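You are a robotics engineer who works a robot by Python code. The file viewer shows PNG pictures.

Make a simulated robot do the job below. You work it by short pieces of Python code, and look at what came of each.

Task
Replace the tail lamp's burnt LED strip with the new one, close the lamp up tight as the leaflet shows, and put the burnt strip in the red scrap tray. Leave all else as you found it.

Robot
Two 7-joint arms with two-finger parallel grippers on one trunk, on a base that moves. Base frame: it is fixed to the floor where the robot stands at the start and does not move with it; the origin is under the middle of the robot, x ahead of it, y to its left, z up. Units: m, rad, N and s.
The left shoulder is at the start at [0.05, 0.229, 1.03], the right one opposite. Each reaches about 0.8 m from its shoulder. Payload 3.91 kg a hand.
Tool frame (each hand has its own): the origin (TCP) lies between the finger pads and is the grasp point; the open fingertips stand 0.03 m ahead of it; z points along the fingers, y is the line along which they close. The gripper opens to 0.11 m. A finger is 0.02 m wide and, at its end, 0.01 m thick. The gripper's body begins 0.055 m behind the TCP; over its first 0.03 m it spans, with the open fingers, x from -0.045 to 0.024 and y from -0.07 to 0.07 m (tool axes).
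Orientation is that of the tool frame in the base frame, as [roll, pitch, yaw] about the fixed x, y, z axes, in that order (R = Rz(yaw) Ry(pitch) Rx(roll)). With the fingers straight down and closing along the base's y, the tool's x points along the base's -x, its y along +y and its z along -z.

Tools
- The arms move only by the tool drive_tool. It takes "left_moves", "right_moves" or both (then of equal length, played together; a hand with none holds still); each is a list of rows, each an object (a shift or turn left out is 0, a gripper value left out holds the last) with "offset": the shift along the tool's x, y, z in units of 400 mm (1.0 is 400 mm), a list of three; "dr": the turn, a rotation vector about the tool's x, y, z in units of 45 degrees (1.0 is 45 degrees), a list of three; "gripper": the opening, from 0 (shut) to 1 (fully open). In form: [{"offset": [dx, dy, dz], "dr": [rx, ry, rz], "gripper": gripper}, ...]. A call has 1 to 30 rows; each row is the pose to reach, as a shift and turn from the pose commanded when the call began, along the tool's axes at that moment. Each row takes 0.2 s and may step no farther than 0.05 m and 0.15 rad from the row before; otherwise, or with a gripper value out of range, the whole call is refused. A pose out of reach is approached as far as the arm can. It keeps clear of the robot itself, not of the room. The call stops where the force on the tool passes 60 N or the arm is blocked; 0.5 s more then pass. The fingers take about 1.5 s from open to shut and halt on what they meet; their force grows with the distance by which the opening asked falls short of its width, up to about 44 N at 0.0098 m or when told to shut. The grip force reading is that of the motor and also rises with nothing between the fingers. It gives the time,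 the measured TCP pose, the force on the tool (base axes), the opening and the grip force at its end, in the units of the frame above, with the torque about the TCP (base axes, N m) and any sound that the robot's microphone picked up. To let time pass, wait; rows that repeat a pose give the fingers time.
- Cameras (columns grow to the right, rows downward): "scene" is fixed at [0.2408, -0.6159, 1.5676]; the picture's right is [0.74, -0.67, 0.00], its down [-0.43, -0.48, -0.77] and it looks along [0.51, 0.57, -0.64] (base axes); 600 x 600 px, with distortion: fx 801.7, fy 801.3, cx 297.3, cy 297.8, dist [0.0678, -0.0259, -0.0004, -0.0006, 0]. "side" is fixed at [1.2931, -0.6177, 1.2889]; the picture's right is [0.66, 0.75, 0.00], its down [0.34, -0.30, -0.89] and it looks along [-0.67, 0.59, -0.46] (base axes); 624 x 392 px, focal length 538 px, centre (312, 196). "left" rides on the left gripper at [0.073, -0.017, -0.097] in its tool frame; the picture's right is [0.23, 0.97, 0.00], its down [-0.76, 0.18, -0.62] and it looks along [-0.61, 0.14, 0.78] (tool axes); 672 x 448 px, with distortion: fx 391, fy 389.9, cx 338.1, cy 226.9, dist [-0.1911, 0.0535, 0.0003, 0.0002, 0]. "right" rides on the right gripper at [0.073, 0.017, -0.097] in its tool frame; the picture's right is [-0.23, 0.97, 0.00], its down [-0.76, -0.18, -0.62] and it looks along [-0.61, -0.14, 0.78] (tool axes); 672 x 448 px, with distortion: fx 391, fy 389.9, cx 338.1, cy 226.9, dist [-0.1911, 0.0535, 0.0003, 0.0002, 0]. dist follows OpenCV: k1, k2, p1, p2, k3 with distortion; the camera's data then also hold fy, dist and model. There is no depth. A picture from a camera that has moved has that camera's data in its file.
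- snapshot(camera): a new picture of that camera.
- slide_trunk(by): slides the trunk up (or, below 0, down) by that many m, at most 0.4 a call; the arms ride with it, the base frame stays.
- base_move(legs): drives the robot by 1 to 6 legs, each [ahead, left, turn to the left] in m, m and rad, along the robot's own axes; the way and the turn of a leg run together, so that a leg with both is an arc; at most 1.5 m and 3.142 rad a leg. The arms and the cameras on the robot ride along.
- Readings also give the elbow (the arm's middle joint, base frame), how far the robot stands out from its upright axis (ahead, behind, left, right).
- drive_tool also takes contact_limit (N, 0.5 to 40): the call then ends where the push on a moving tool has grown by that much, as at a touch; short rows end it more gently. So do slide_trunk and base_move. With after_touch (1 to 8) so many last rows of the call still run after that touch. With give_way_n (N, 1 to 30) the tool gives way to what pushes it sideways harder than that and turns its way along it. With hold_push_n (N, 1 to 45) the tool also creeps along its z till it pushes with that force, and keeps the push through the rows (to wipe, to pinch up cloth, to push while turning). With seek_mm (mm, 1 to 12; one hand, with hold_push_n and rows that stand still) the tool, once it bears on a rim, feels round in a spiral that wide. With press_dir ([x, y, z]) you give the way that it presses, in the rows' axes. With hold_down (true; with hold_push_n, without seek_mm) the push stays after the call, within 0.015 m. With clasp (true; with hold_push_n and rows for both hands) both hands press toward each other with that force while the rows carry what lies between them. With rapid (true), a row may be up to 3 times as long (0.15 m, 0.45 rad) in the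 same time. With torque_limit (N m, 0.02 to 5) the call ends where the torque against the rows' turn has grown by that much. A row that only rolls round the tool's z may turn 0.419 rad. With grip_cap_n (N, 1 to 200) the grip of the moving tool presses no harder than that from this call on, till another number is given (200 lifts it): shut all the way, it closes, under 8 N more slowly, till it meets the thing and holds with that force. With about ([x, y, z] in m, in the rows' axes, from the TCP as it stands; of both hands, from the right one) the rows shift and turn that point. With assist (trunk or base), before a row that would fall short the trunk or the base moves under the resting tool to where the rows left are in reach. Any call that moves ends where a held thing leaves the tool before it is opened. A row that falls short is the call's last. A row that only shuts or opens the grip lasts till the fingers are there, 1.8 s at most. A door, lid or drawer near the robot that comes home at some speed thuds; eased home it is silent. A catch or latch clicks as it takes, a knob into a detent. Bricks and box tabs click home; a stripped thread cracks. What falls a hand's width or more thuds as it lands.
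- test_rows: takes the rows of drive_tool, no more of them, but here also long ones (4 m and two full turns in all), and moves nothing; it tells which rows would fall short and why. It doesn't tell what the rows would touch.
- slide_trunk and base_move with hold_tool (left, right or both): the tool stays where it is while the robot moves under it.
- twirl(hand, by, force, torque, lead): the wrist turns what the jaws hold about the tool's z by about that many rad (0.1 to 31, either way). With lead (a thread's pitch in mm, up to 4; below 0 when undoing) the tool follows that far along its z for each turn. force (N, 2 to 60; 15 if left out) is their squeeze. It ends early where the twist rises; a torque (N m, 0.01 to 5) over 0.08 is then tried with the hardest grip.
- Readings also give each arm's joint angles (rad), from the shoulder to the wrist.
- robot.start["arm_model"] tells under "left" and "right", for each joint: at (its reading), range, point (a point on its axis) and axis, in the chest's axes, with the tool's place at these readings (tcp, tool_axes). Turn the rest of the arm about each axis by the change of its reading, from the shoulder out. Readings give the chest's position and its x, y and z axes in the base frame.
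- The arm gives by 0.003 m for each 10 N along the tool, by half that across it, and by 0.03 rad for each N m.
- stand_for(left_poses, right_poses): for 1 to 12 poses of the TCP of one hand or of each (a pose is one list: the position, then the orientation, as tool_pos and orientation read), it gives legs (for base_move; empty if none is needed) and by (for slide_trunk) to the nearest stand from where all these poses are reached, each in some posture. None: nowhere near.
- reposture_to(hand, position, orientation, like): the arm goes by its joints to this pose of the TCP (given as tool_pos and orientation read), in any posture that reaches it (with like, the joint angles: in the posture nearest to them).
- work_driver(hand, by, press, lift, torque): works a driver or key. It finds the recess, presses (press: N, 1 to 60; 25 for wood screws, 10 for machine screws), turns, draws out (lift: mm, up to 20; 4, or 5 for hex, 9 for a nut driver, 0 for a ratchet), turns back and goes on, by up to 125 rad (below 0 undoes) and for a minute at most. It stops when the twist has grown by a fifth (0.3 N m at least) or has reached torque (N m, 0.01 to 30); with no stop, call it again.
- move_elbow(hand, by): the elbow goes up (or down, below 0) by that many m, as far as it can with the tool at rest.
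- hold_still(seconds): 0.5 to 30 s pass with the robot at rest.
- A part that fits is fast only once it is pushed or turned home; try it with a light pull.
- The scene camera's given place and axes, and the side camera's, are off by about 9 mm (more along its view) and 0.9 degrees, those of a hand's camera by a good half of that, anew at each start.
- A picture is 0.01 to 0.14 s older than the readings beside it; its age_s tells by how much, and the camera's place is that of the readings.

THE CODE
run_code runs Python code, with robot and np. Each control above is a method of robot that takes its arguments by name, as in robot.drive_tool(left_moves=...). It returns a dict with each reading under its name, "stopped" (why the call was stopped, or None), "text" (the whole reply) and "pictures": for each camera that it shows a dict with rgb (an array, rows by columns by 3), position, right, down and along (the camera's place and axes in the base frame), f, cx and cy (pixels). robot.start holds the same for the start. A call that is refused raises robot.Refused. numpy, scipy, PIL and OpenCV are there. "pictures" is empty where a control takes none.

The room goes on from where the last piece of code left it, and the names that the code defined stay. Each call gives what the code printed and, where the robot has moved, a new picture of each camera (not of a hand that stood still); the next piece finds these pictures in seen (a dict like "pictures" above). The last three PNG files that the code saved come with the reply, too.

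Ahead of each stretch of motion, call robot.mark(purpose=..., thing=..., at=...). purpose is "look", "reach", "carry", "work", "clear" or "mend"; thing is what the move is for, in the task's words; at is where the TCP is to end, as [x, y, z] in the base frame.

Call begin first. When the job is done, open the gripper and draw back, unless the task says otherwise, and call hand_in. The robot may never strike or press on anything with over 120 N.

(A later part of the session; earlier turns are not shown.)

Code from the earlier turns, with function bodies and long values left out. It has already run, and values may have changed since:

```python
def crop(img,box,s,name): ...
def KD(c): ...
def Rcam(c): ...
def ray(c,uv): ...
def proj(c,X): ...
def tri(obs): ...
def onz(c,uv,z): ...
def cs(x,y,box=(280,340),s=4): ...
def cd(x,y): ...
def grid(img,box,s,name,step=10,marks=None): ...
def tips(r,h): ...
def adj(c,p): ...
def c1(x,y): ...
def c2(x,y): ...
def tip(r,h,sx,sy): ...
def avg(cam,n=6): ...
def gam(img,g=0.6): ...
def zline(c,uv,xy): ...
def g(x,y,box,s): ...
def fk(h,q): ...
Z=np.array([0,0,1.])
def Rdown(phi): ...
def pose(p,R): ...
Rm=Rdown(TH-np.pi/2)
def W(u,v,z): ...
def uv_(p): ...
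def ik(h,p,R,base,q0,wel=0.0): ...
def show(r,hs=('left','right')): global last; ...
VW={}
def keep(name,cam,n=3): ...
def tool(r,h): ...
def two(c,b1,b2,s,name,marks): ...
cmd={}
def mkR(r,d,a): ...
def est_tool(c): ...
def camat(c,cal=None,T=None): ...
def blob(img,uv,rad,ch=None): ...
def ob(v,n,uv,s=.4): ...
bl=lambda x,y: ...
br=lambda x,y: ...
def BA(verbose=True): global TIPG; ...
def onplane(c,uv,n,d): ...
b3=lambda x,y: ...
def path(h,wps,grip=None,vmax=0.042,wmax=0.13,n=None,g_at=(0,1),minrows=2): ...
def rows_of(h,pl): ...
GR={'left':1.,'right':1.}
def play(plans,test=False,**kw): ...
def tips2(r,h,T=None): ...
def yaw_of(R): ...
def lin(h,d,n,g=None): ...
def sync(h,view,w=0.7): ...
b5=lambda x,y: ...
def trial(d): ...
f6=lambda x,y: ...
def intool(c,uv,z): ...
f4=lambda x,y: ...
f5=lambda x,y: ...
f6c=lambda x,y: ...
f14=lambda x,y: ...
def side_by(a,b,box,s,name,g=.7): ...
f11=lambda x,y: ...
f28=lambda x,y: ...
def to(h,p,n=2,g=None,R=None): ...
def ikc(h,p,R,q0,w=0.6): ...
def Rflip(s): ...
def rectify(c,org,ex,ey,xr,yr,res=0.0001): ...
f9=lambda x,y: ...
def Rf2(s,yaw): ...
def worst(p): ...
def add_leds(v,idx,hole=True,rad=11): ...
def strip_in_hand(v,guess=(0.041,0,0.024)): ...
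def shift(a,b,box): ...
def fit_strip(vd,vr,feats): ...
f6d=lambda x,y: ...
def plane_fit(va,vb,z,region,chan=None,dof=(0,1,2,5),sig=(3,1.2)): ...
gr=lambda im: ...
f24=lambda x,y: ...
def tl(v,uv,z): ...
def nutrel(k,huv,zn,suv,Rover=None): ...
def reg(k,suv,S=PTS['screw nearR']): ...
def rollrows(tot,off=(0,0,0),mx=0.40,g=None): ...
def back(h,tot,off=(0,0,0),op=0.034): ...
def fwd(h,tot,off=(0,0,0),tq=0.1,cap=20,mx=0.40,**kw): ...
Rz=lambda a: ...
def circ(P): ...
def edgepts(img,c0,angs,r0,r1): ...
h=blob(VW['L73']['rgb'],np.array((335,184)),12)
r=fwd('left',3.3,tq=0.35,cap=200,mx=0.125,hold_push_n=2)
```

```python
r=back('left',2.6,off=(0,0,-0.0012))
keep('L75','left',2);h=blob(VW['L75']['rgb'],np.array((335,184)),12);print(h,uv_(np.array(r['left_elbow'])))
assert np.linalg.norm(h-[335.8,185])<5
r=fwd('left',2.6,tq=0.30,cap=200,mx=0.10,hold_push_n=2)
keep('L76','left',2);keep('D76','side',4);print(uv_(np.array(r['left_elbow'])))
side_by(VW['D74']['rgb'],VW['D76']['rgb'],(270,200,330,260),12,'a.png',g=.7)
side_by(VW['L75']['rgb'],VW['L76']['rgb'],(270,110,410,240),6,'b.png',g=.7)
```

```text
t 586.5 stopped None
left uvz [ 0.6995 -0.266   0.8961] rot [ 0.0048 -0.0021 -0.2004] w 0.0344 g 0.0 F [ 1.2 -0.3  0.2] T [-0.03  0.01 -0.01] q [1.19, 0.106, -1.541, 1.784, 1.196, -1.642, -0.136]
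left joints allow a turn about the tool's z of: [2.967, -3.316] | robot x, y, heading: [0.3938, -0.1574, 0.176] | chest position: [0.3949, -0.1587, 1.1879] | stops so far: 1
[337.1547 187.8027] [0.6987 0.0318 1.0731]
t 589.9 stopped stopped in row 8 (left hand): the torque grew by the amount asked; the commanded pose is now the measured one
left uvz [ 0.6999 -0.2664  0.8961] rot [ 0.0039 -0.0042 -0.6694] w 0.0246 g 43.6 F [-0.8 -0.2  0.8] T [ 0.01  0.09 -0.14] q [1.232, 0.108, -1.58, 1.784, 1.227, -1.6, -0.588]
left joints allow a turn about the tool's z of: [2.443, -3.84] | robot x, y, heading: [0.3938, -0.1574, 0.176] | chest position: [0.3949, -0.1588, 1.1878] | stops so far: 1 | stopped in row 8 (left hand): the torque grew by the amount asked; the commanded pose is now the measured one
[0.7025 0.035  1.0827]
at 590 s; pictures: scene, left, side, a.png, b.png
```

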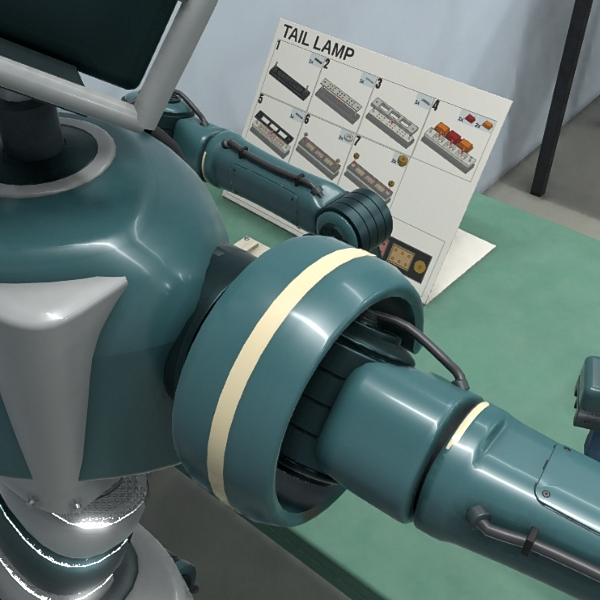

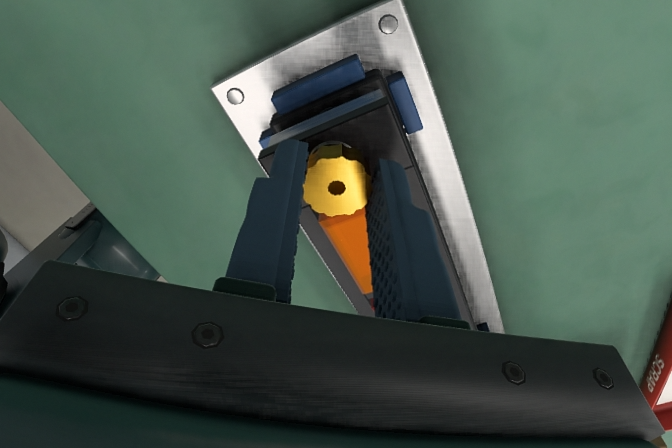

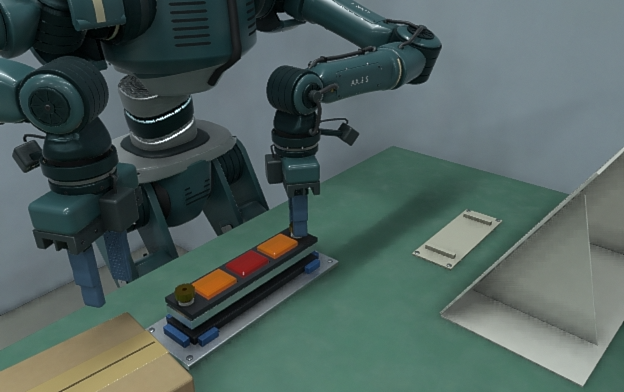

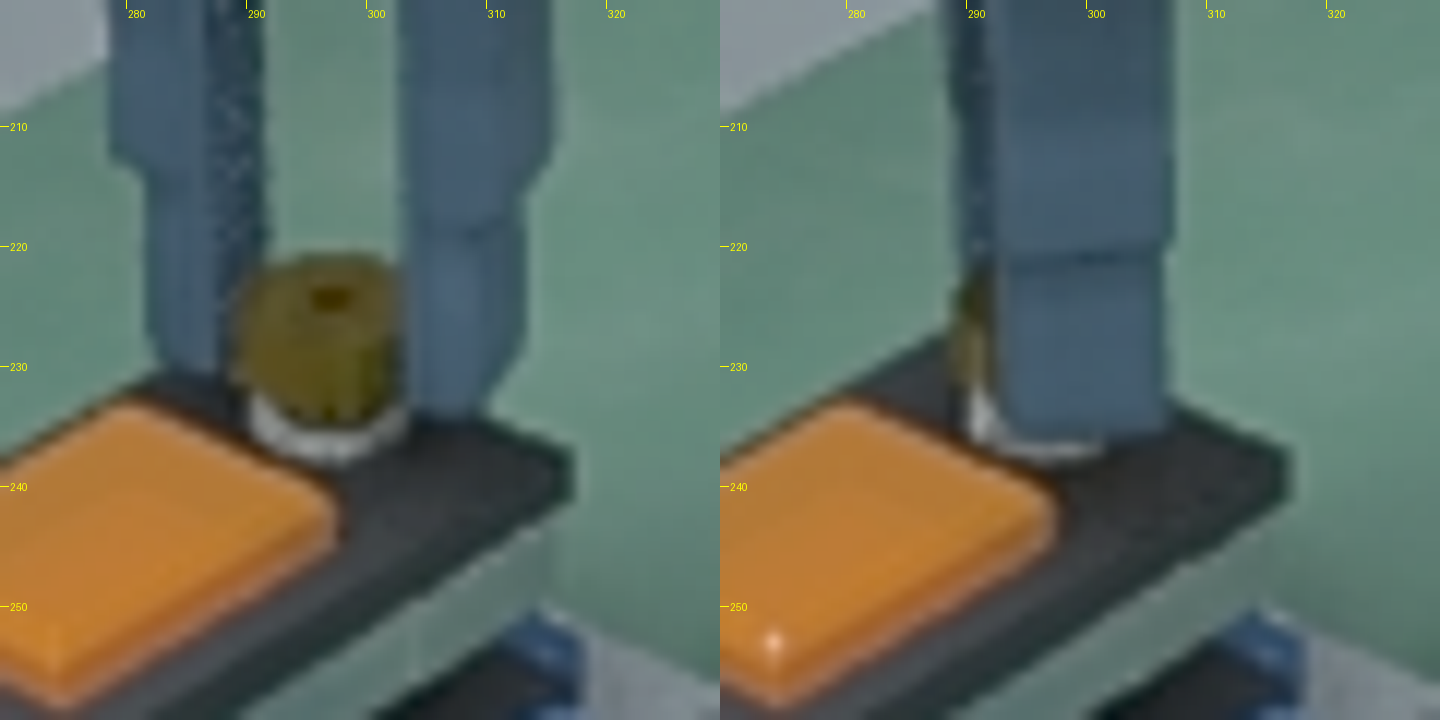

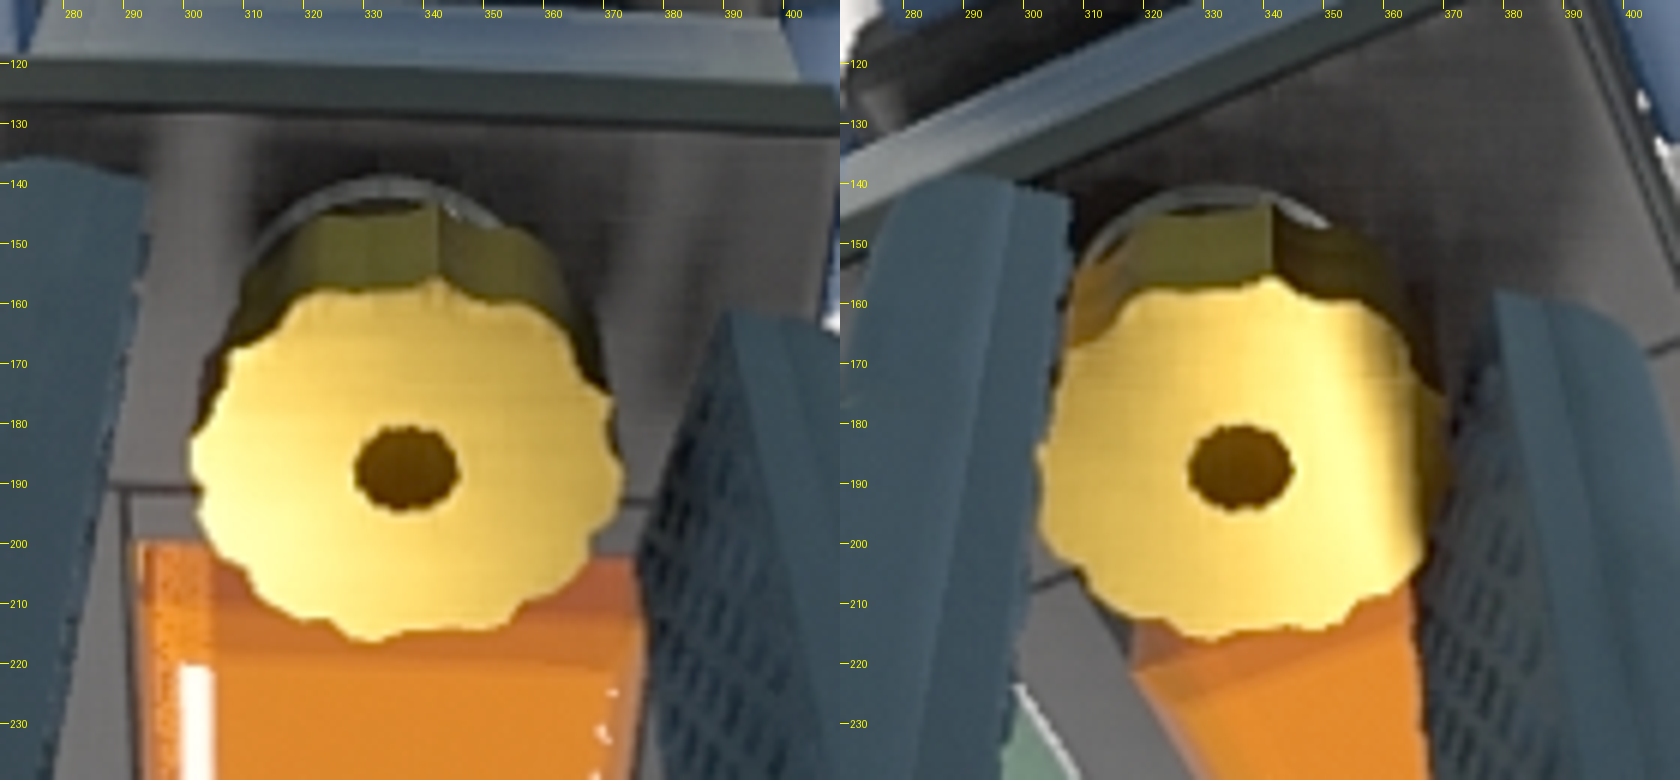

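```python
def nip(h,a,n=2,hold=3):
    rows=[{'offset':[0,0,0],'dr':[0,0,float(a*(i+1)/n/(np.pi/4))]} for i in range(n)]
    rows+=[rows[-1]]*hold
    r=robot.drive_tool(**{h+'_moves':rows},torque_limit=0.9);show(r,(h,));return r
r=nip('left',0.04)
```

```text
t 591.0 stopped None
left uvz [ 0.6999 -0.2675  0.8958] rot [ 0.0056 -0.0026 -0.6914] w 0.0246 g 44.3 F [-1.1  0.3  0.2] T [-0.01 -0.01  0.19] q [1.234, 0.108, -1.581, 1.784, 1.229, -1.599, -0.613]
left joints allow a turn about the tool's z of: [2.443, -3.84] | robot x, y, heading: [0.3938, -0.1574, 0.176] | chest position: [0.3949, -0.1588, 1.1879] | stops so far: 1
at 591 s; pictures: scene, side
```

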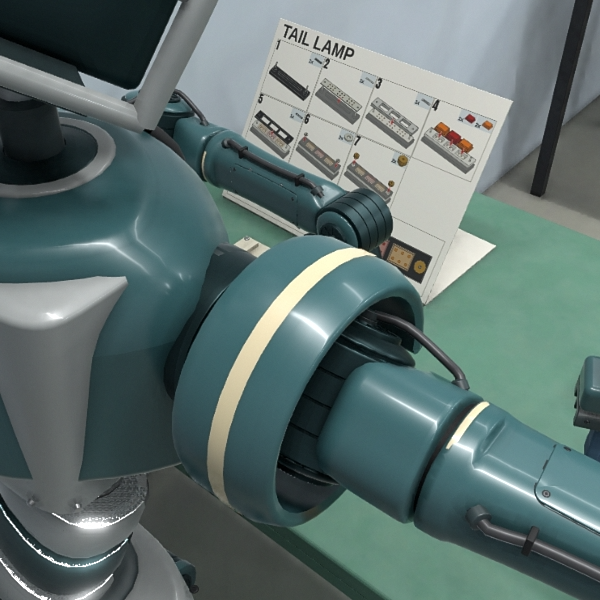

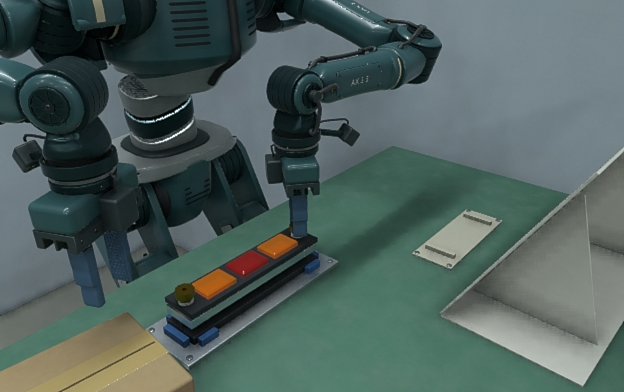

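```python
keep('L77','left',3)
r=nip('left',0.06)
keep('L78','left',3)
side_by(VW['L77']['rgb'],VW['L78']['rgb'],(250,60,430,240),5,'b.png',g=.7)
```

```text
t 592.1 stopped None
left uvz [ 0.7    -0.2675  0.8958] rot [ 0.0038 -0.0044 -0.7554] w 0.0246 g 44.2 F [ 0.3  0.1 -0.2] T [-0.03 -0.05  0.13] q [1.239, 0.108, -1.587, 1.784, 1.232, -1.593, -0.672]
left joints allow a turn about the tool's z of: [2.269, -3.84] | robot x, y, heading: [0.3938, -0.1574, 0.176] | chest position: [0.395, -0.1587, 1.1879] | stops so far: 1
at 592 s; pictures: scene, left, side, b.png
```

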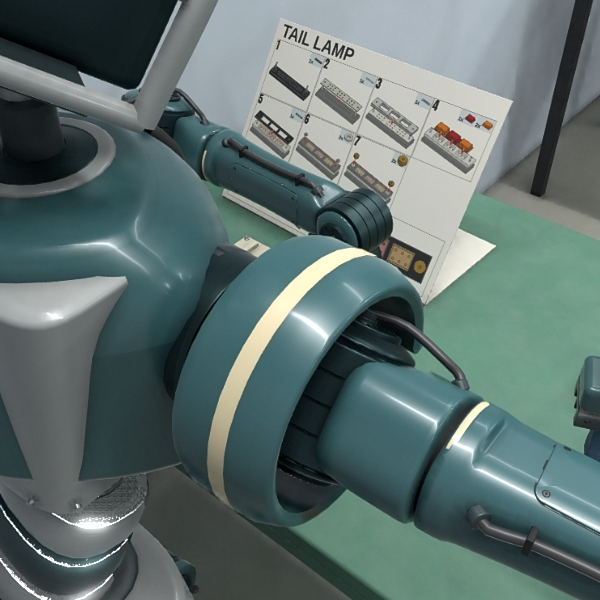

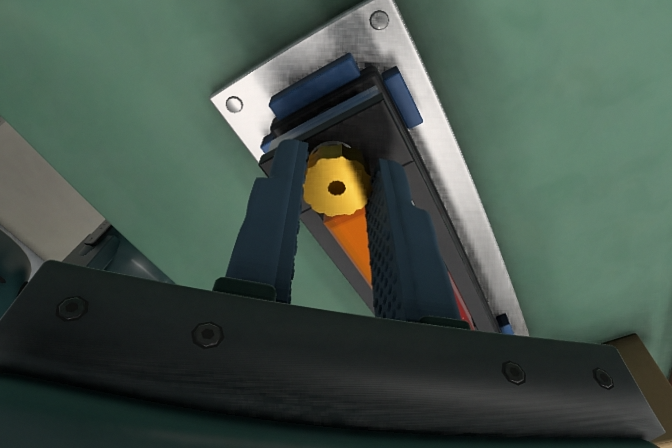

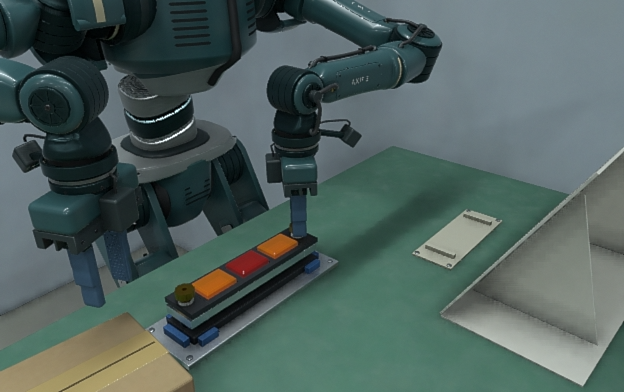

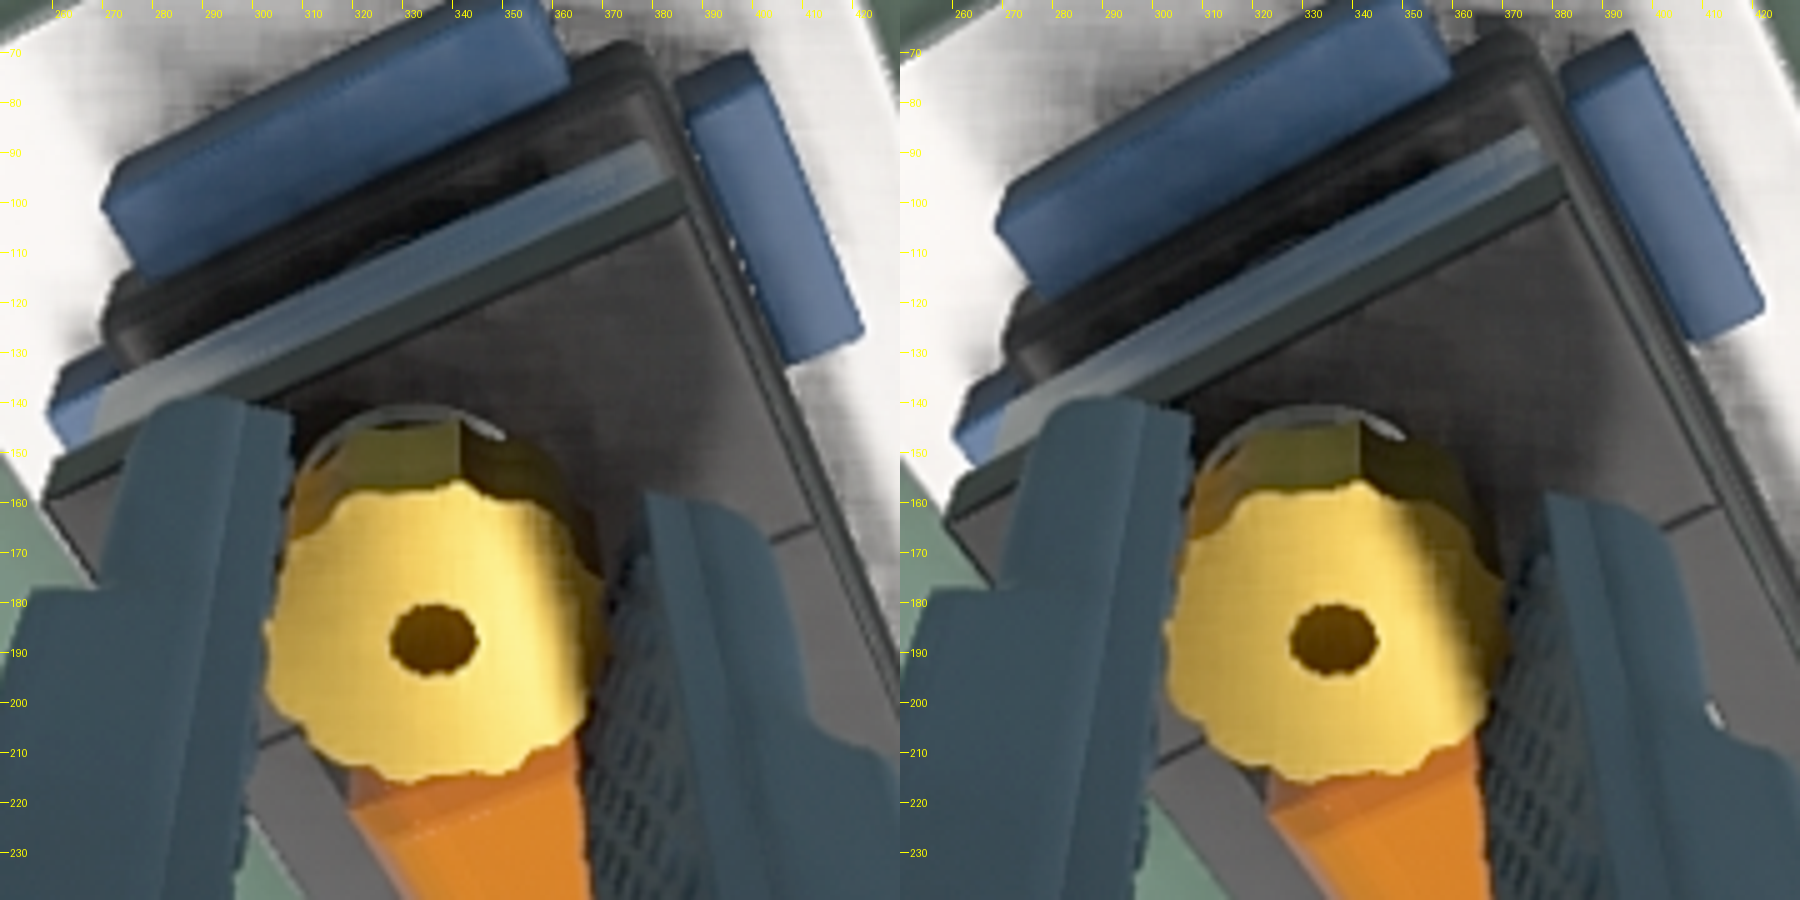

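```python
pl0,Rl0=est_tool(VW['L78']);cmd['left']=(pl0,Rz(-0.762)@Rm);GR['left']=0.0
print(uv_(pl0))
plL=[(pl0,cmd['left'][1],0.038/0.11)]*4+path('left',[(pl0+0.03*Z,Rz(-0.65)@Rm),(W(0.70,-0.235,0.948),Rz(-0.3)@Rm),(W(0.70,-0.18,0.955),Rz(0.0)@Rm)],vmax=0.03)
pRn=W(0.6988,-0.4838,0.8958)
plR=[(cmd['right'][0],cmd['right'][1],None)]*4+path('right',[(W(0.699,-0.52,0.953),None),(W(0.6988,-0.4838,0.925),None),(pRn,None)],vmax=0.02,grip=0.036)
print(len(plL),len(plR))
r=play({'left':plL,'right':plR},test=True)
robot.mark(purpose='reach',thing='right nut',at=list(map(float,pRn)))
r=play({'left':plL,'right':plR})
keep('R79','right',3);keep('D79','side',4)
print(blob(VW['R79']['rgb'],np.array((345,180)),12),uv_(np.array(r['left_elbow'])),uv_(np.array(r['right_elbow'])))
side_by(VW['D0']['rgb'],VW['D79']['rgb'],(270,200,330,260),12,'a.png',g=.7)
side_by(VW['R60']['rgb'],VW['R79']['rgb'],(250,0,450,230),4,'b.png',g=.7)
```

```text
[ 0.6994 -0.2675  0.8959]
13 13
every row is in reach
t 595.3 stopped None
left uvz [ 0.6985 -0.1808  0.9552] rot [ 0.002  -0.0066  0.0066] w 0.0376 g 0.1 F [0.2 0.3 0.2] T [ 0.04 -0.03 -0.02] q [1.244, 0.382, -1.4, 2.061, 1.316, -1.751, 0.042]
right uvz [ 0.6992 -0.4851  0.8963] rot [-0.0004 -0.004   1.9798] w 0.0357 g 0.0 F [-0.4 -0.  -1. ] T [-0.01 -0.02 -0.02] q [0.754, 1.215, -1.049, 2.26, -1.934, 1.536, -2.548]
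left joints allow a turn about the tool's z of: [2.967, -2.967] | right joints allow a turn about the tool's z of: [5.76, -0.349] | robot x, y, heading: [0.3938, -0.1575, 0.176] | chest position: [0.3949, -0.1587, 1.1879] | stops so far: 1
left cmd [ 0.7   -0.18   0.955]
right cmd [ 0.6988 -0.4838  0.8958]
[346.7271 177.284 ] [0.6868 0.1159 1.0929] [ 0.5182 -0.7295  1.1015]
at 595 s; pictures: scene, right, left, side, a.png, b.png
```

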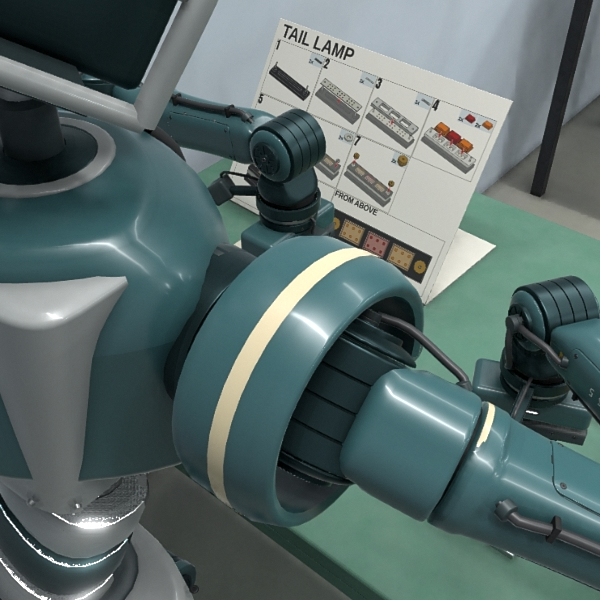

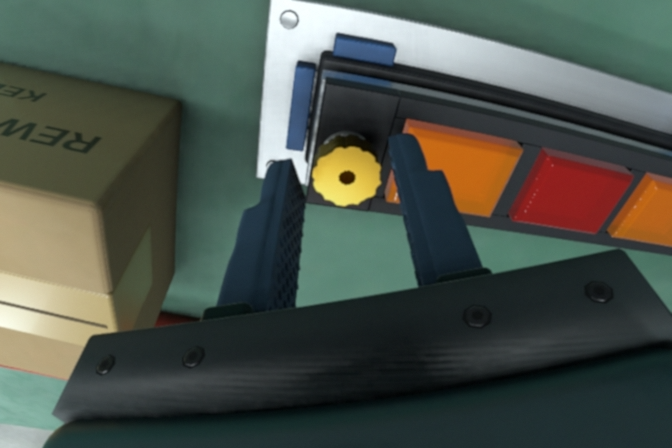

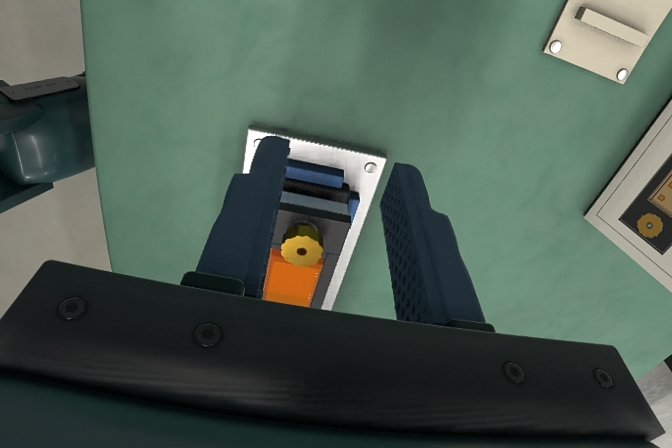

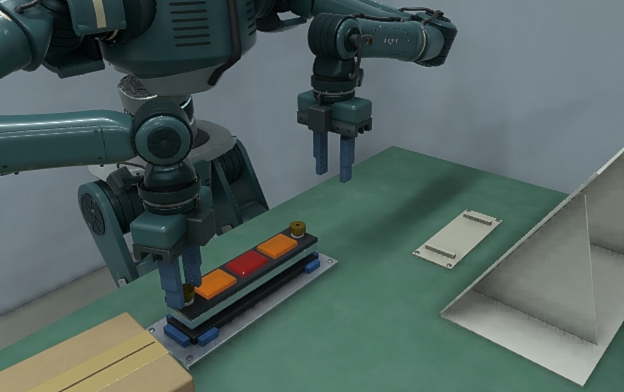

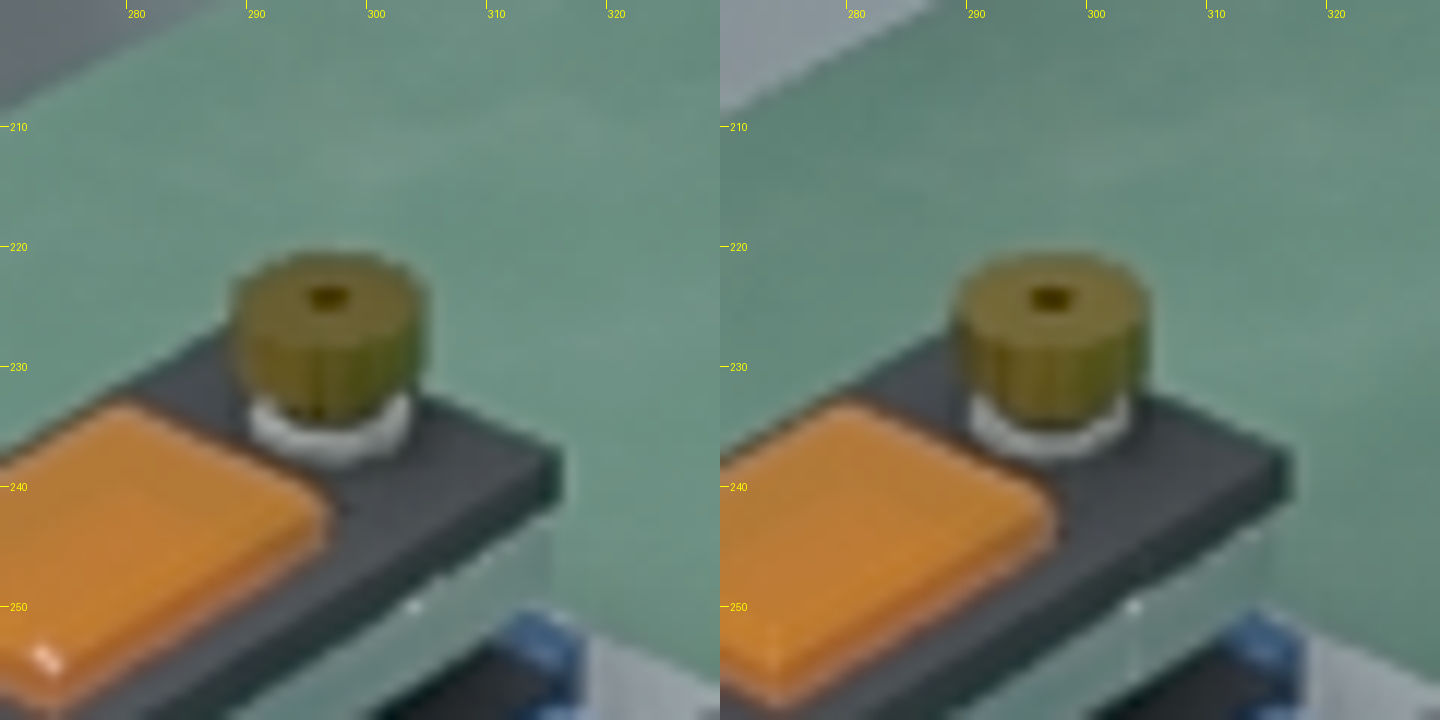

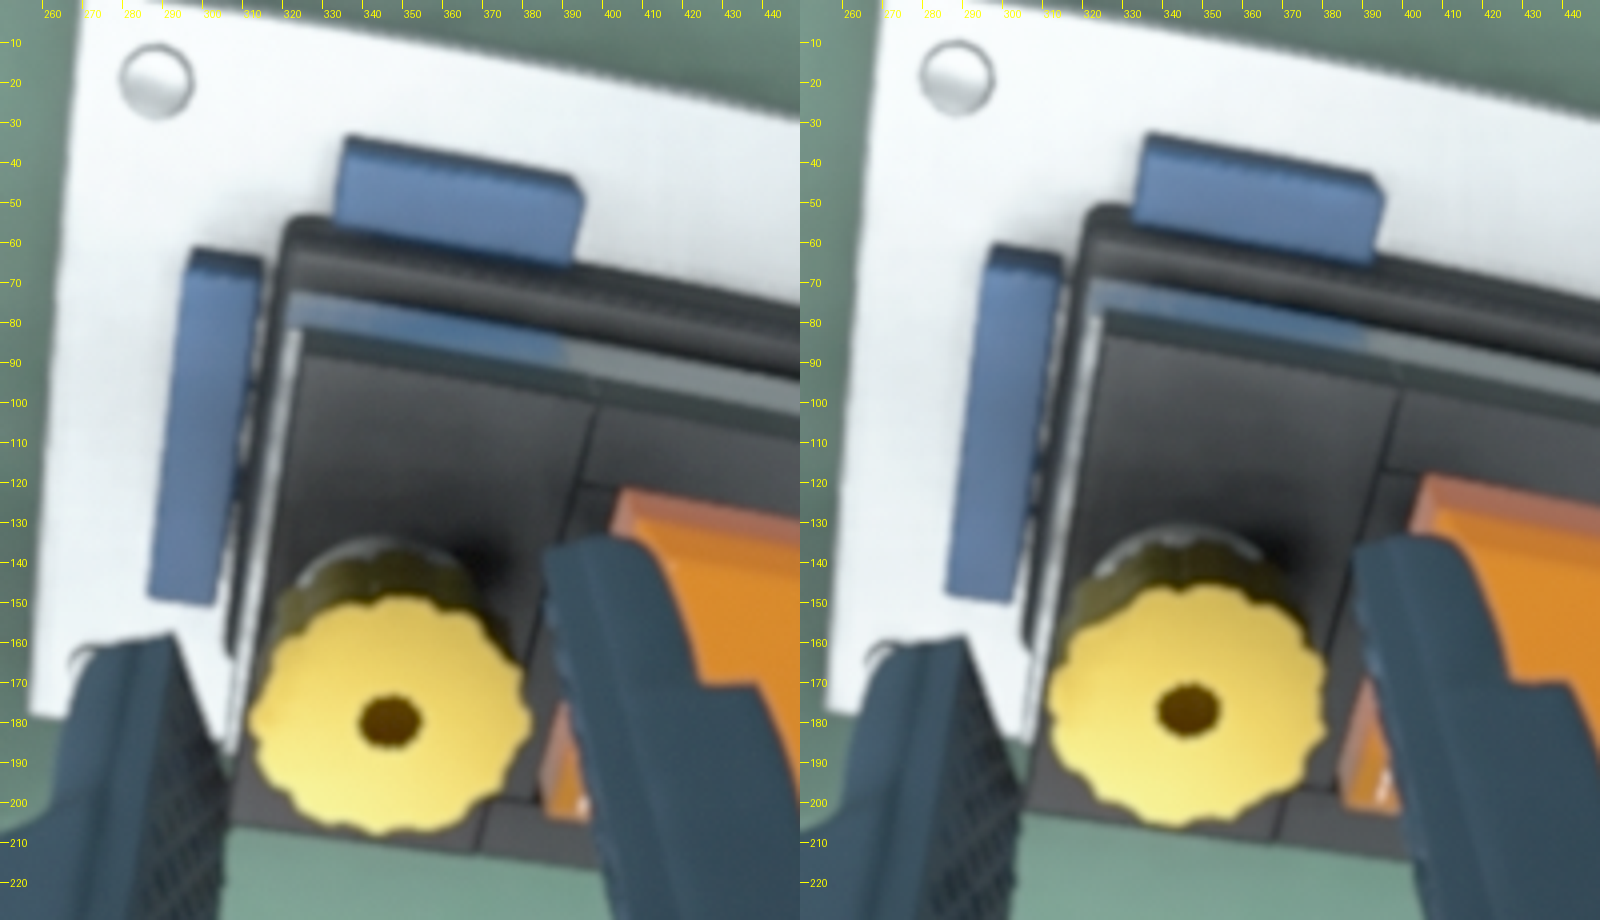

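```python
robot.mark(purpose='work',thing='right nut: tighten it',at=list(map(float,W(0.698,-0.4838,0.895))))
r=fwd('right',5.0,off=(0.0009,0.0006,0),tq=0.40,cap=200,mx=0.2,hold_push_n=2)
keep('R80','right',3);keep('D80','side',4)
side_by(VW['D0']['rgb'],VW['D80']['rgb'],(155,265,215,335),12,'c.png',g=.7)
side_by(VW['R79']['rgb'],VW['R80']['rgb'],(280,110,420,240),6,'b.png',g=.7)
```

```text
t 602.1 stopped None
right uvz [ 0.6975 -0.484   0.8954] rot [ 0.0051  0.0049 -3.0184] w 0.0247 g 43.9 F [0.2 0.9 0.3] T [ 0.04 -0.03  0.16] q [0.361, 1.066, -0.585, 2.262, -2.044, 1.731, 2.354]
right joints allow a turn about the tool's z of: [0.698, -5.411] | robot x, y, heading: [0.3939, -0.1574, 0.176] | chest position: [0.395, -0.1587, 1.1878] | stops so far: 1
at 602 s; pictures: scene, right, side, c.png, b.png
```

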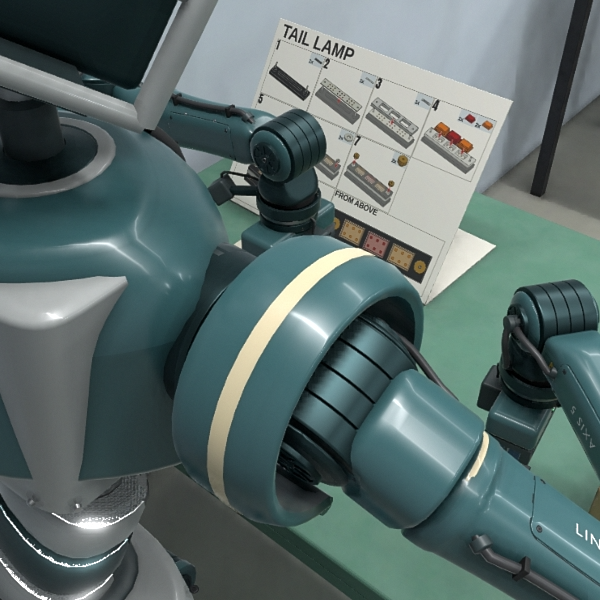

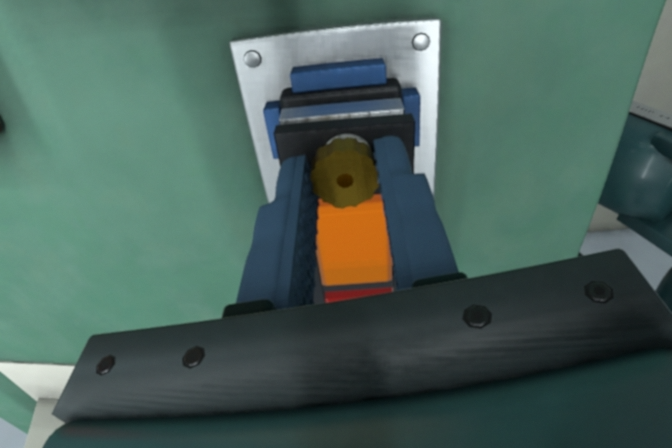

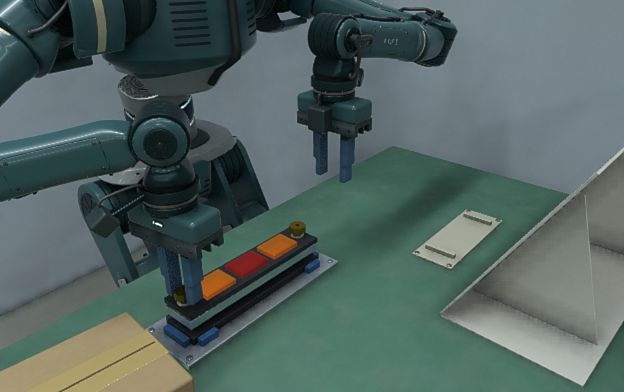

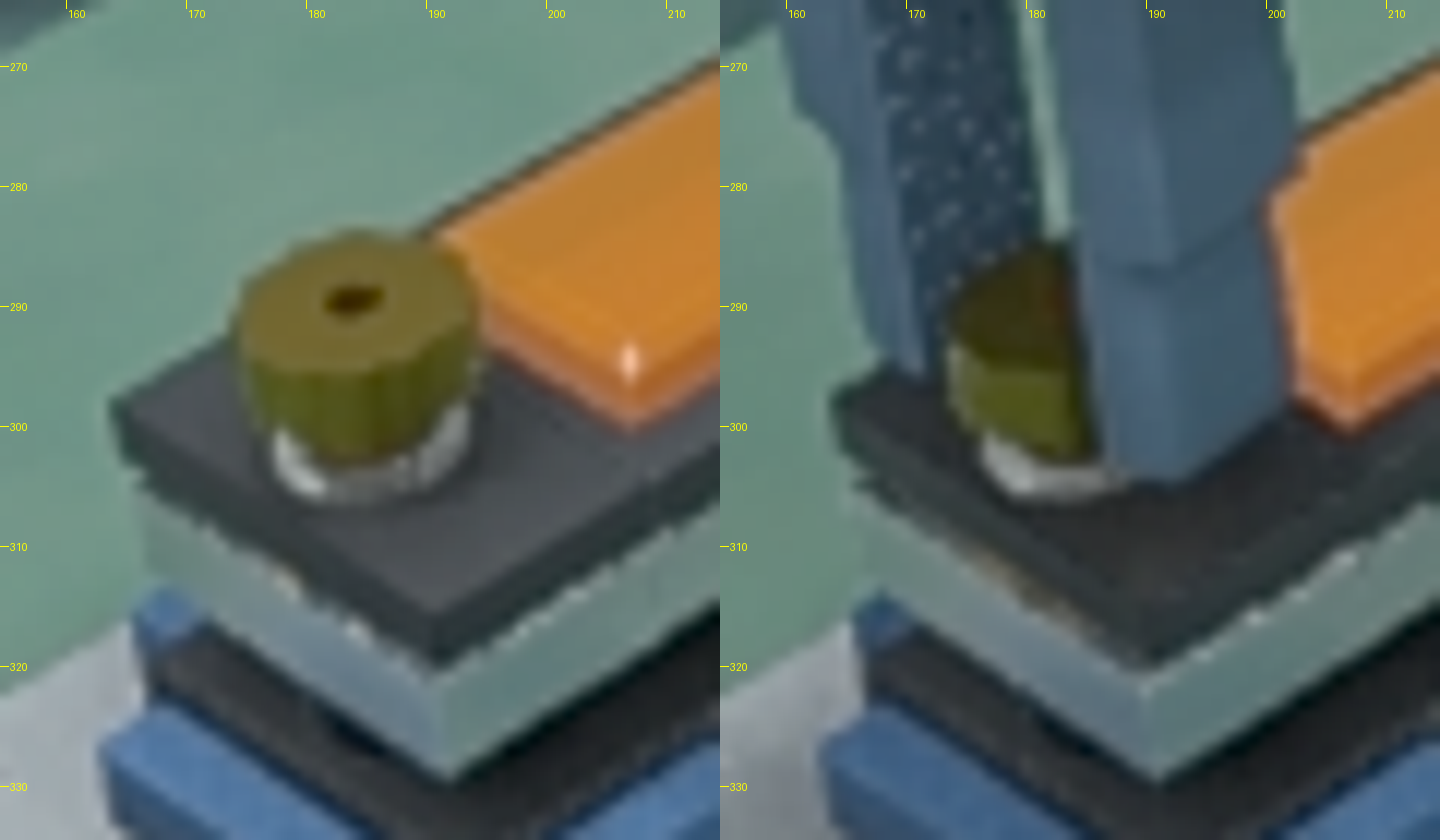

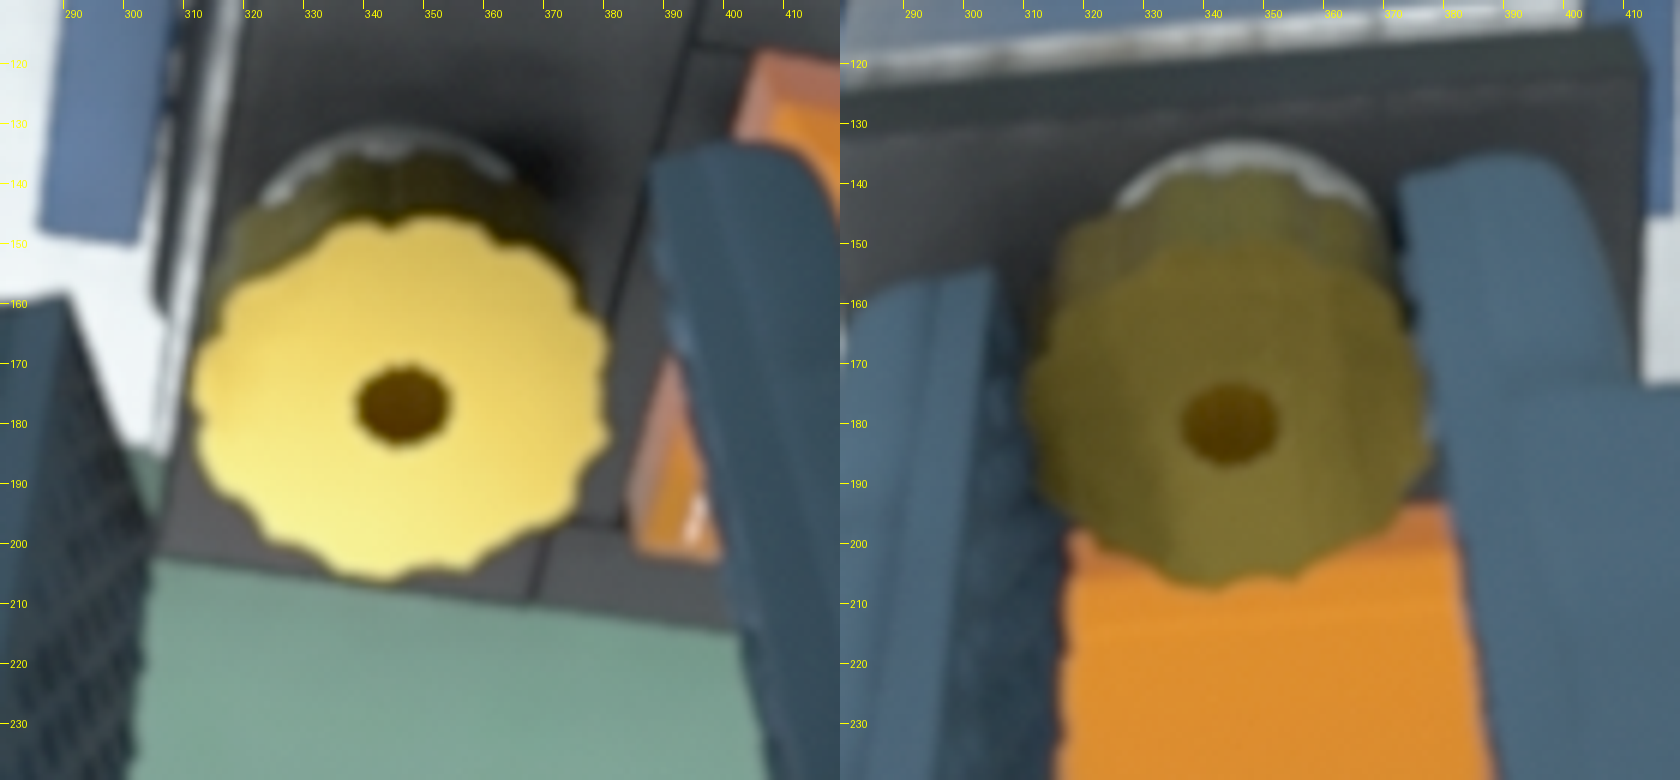

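```python
r=back('right',3.6,off=(0,0,-0.0005))
keep('R81','right',3);h=blob(VW['R81']['rgb'],np.array((345,180)),12);print(h,uv_(np.array(r['right_elbow'])))
assert np.linalg.norm(h-[344.5,180])<5
th=np.cumsum([0.1]+[0.2]*7+[0.15,0.12,0.1]+[0.08]*18);print(th[-1],len(th))
rows=[{'offset':[0,0,0],'dr':[0,0,0],'gripper':0.0}]+[{'offset':[0,0,0],'dr':[0,0,float(a/(np.pi/4))]} for a in th]
r=robot.drive_tool(right_moves=rows,torque_limit=0.45,grip_cap_n=200,hold_push_n=2);show(r,('right',));GR['right']=0.0
keep('R82','right',3);keep('D82','side',4)
side_by(VW['D0']['rgb'],VW['D82']['rgb'],(155,265,215,335),12,'c.png',g=.7)
side_by(VW['R81']['rgb'],VW['R82']['rgb'],(280,110,420,240),6,'b.png',g=.7)
```

```text
t 605.4 stopped None
right uvz [ 0.6977 -0.4841  0.8952] rot [ 0.0055 -0.0043  0.5816] w 0.0336 g 0.0 F [-0.2  0.4  0.5] T [-0.02  0.02  0.01] q [0.644, 1.194, -0.932, 2.26, -1.958, 1.569, -1.168]
right joints allow a turn about the tool's z of: [4.363, -1.745] | robot x, y, heading: [0.3938, -0.1574, 0.176] | chest position: [0.3949, -0.1588, 1.1879] | stops so far: 1
[344.7195 181.5326] [ 0.5175 -0.7254  1.0901]
3.310000000000001 29
t 608.8 stopped stopped in row 11 (right hand): the torque grew by the amount asked; the commanded pose is now the measured one
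right uvz [ 0.6972 -0.4838  0.8936] rot [ 0.0059 -0.0021 -0.8784] w 0.0233 g 43.9 F [-0.  -0.3  0. ] T [-0.03 -0.02 -0.03] q [0.532, 1.157, -0.805, 2.262, -1.99, 1.62, 0.271]
right joints allow a turn about the tool's z of: [2.967, -3.316] | robot x, y, heading: [0.3938, -0.1574, 0.176] | chest position: [0.3949, -0.1588, 1.1878] | stops so far: 1 | stopped in row 11 (right hand): the torque grew by the amount asked; the commanded pose is now the measured one
at 609 s; pictures: scene, right, side, c.png, b.png
```

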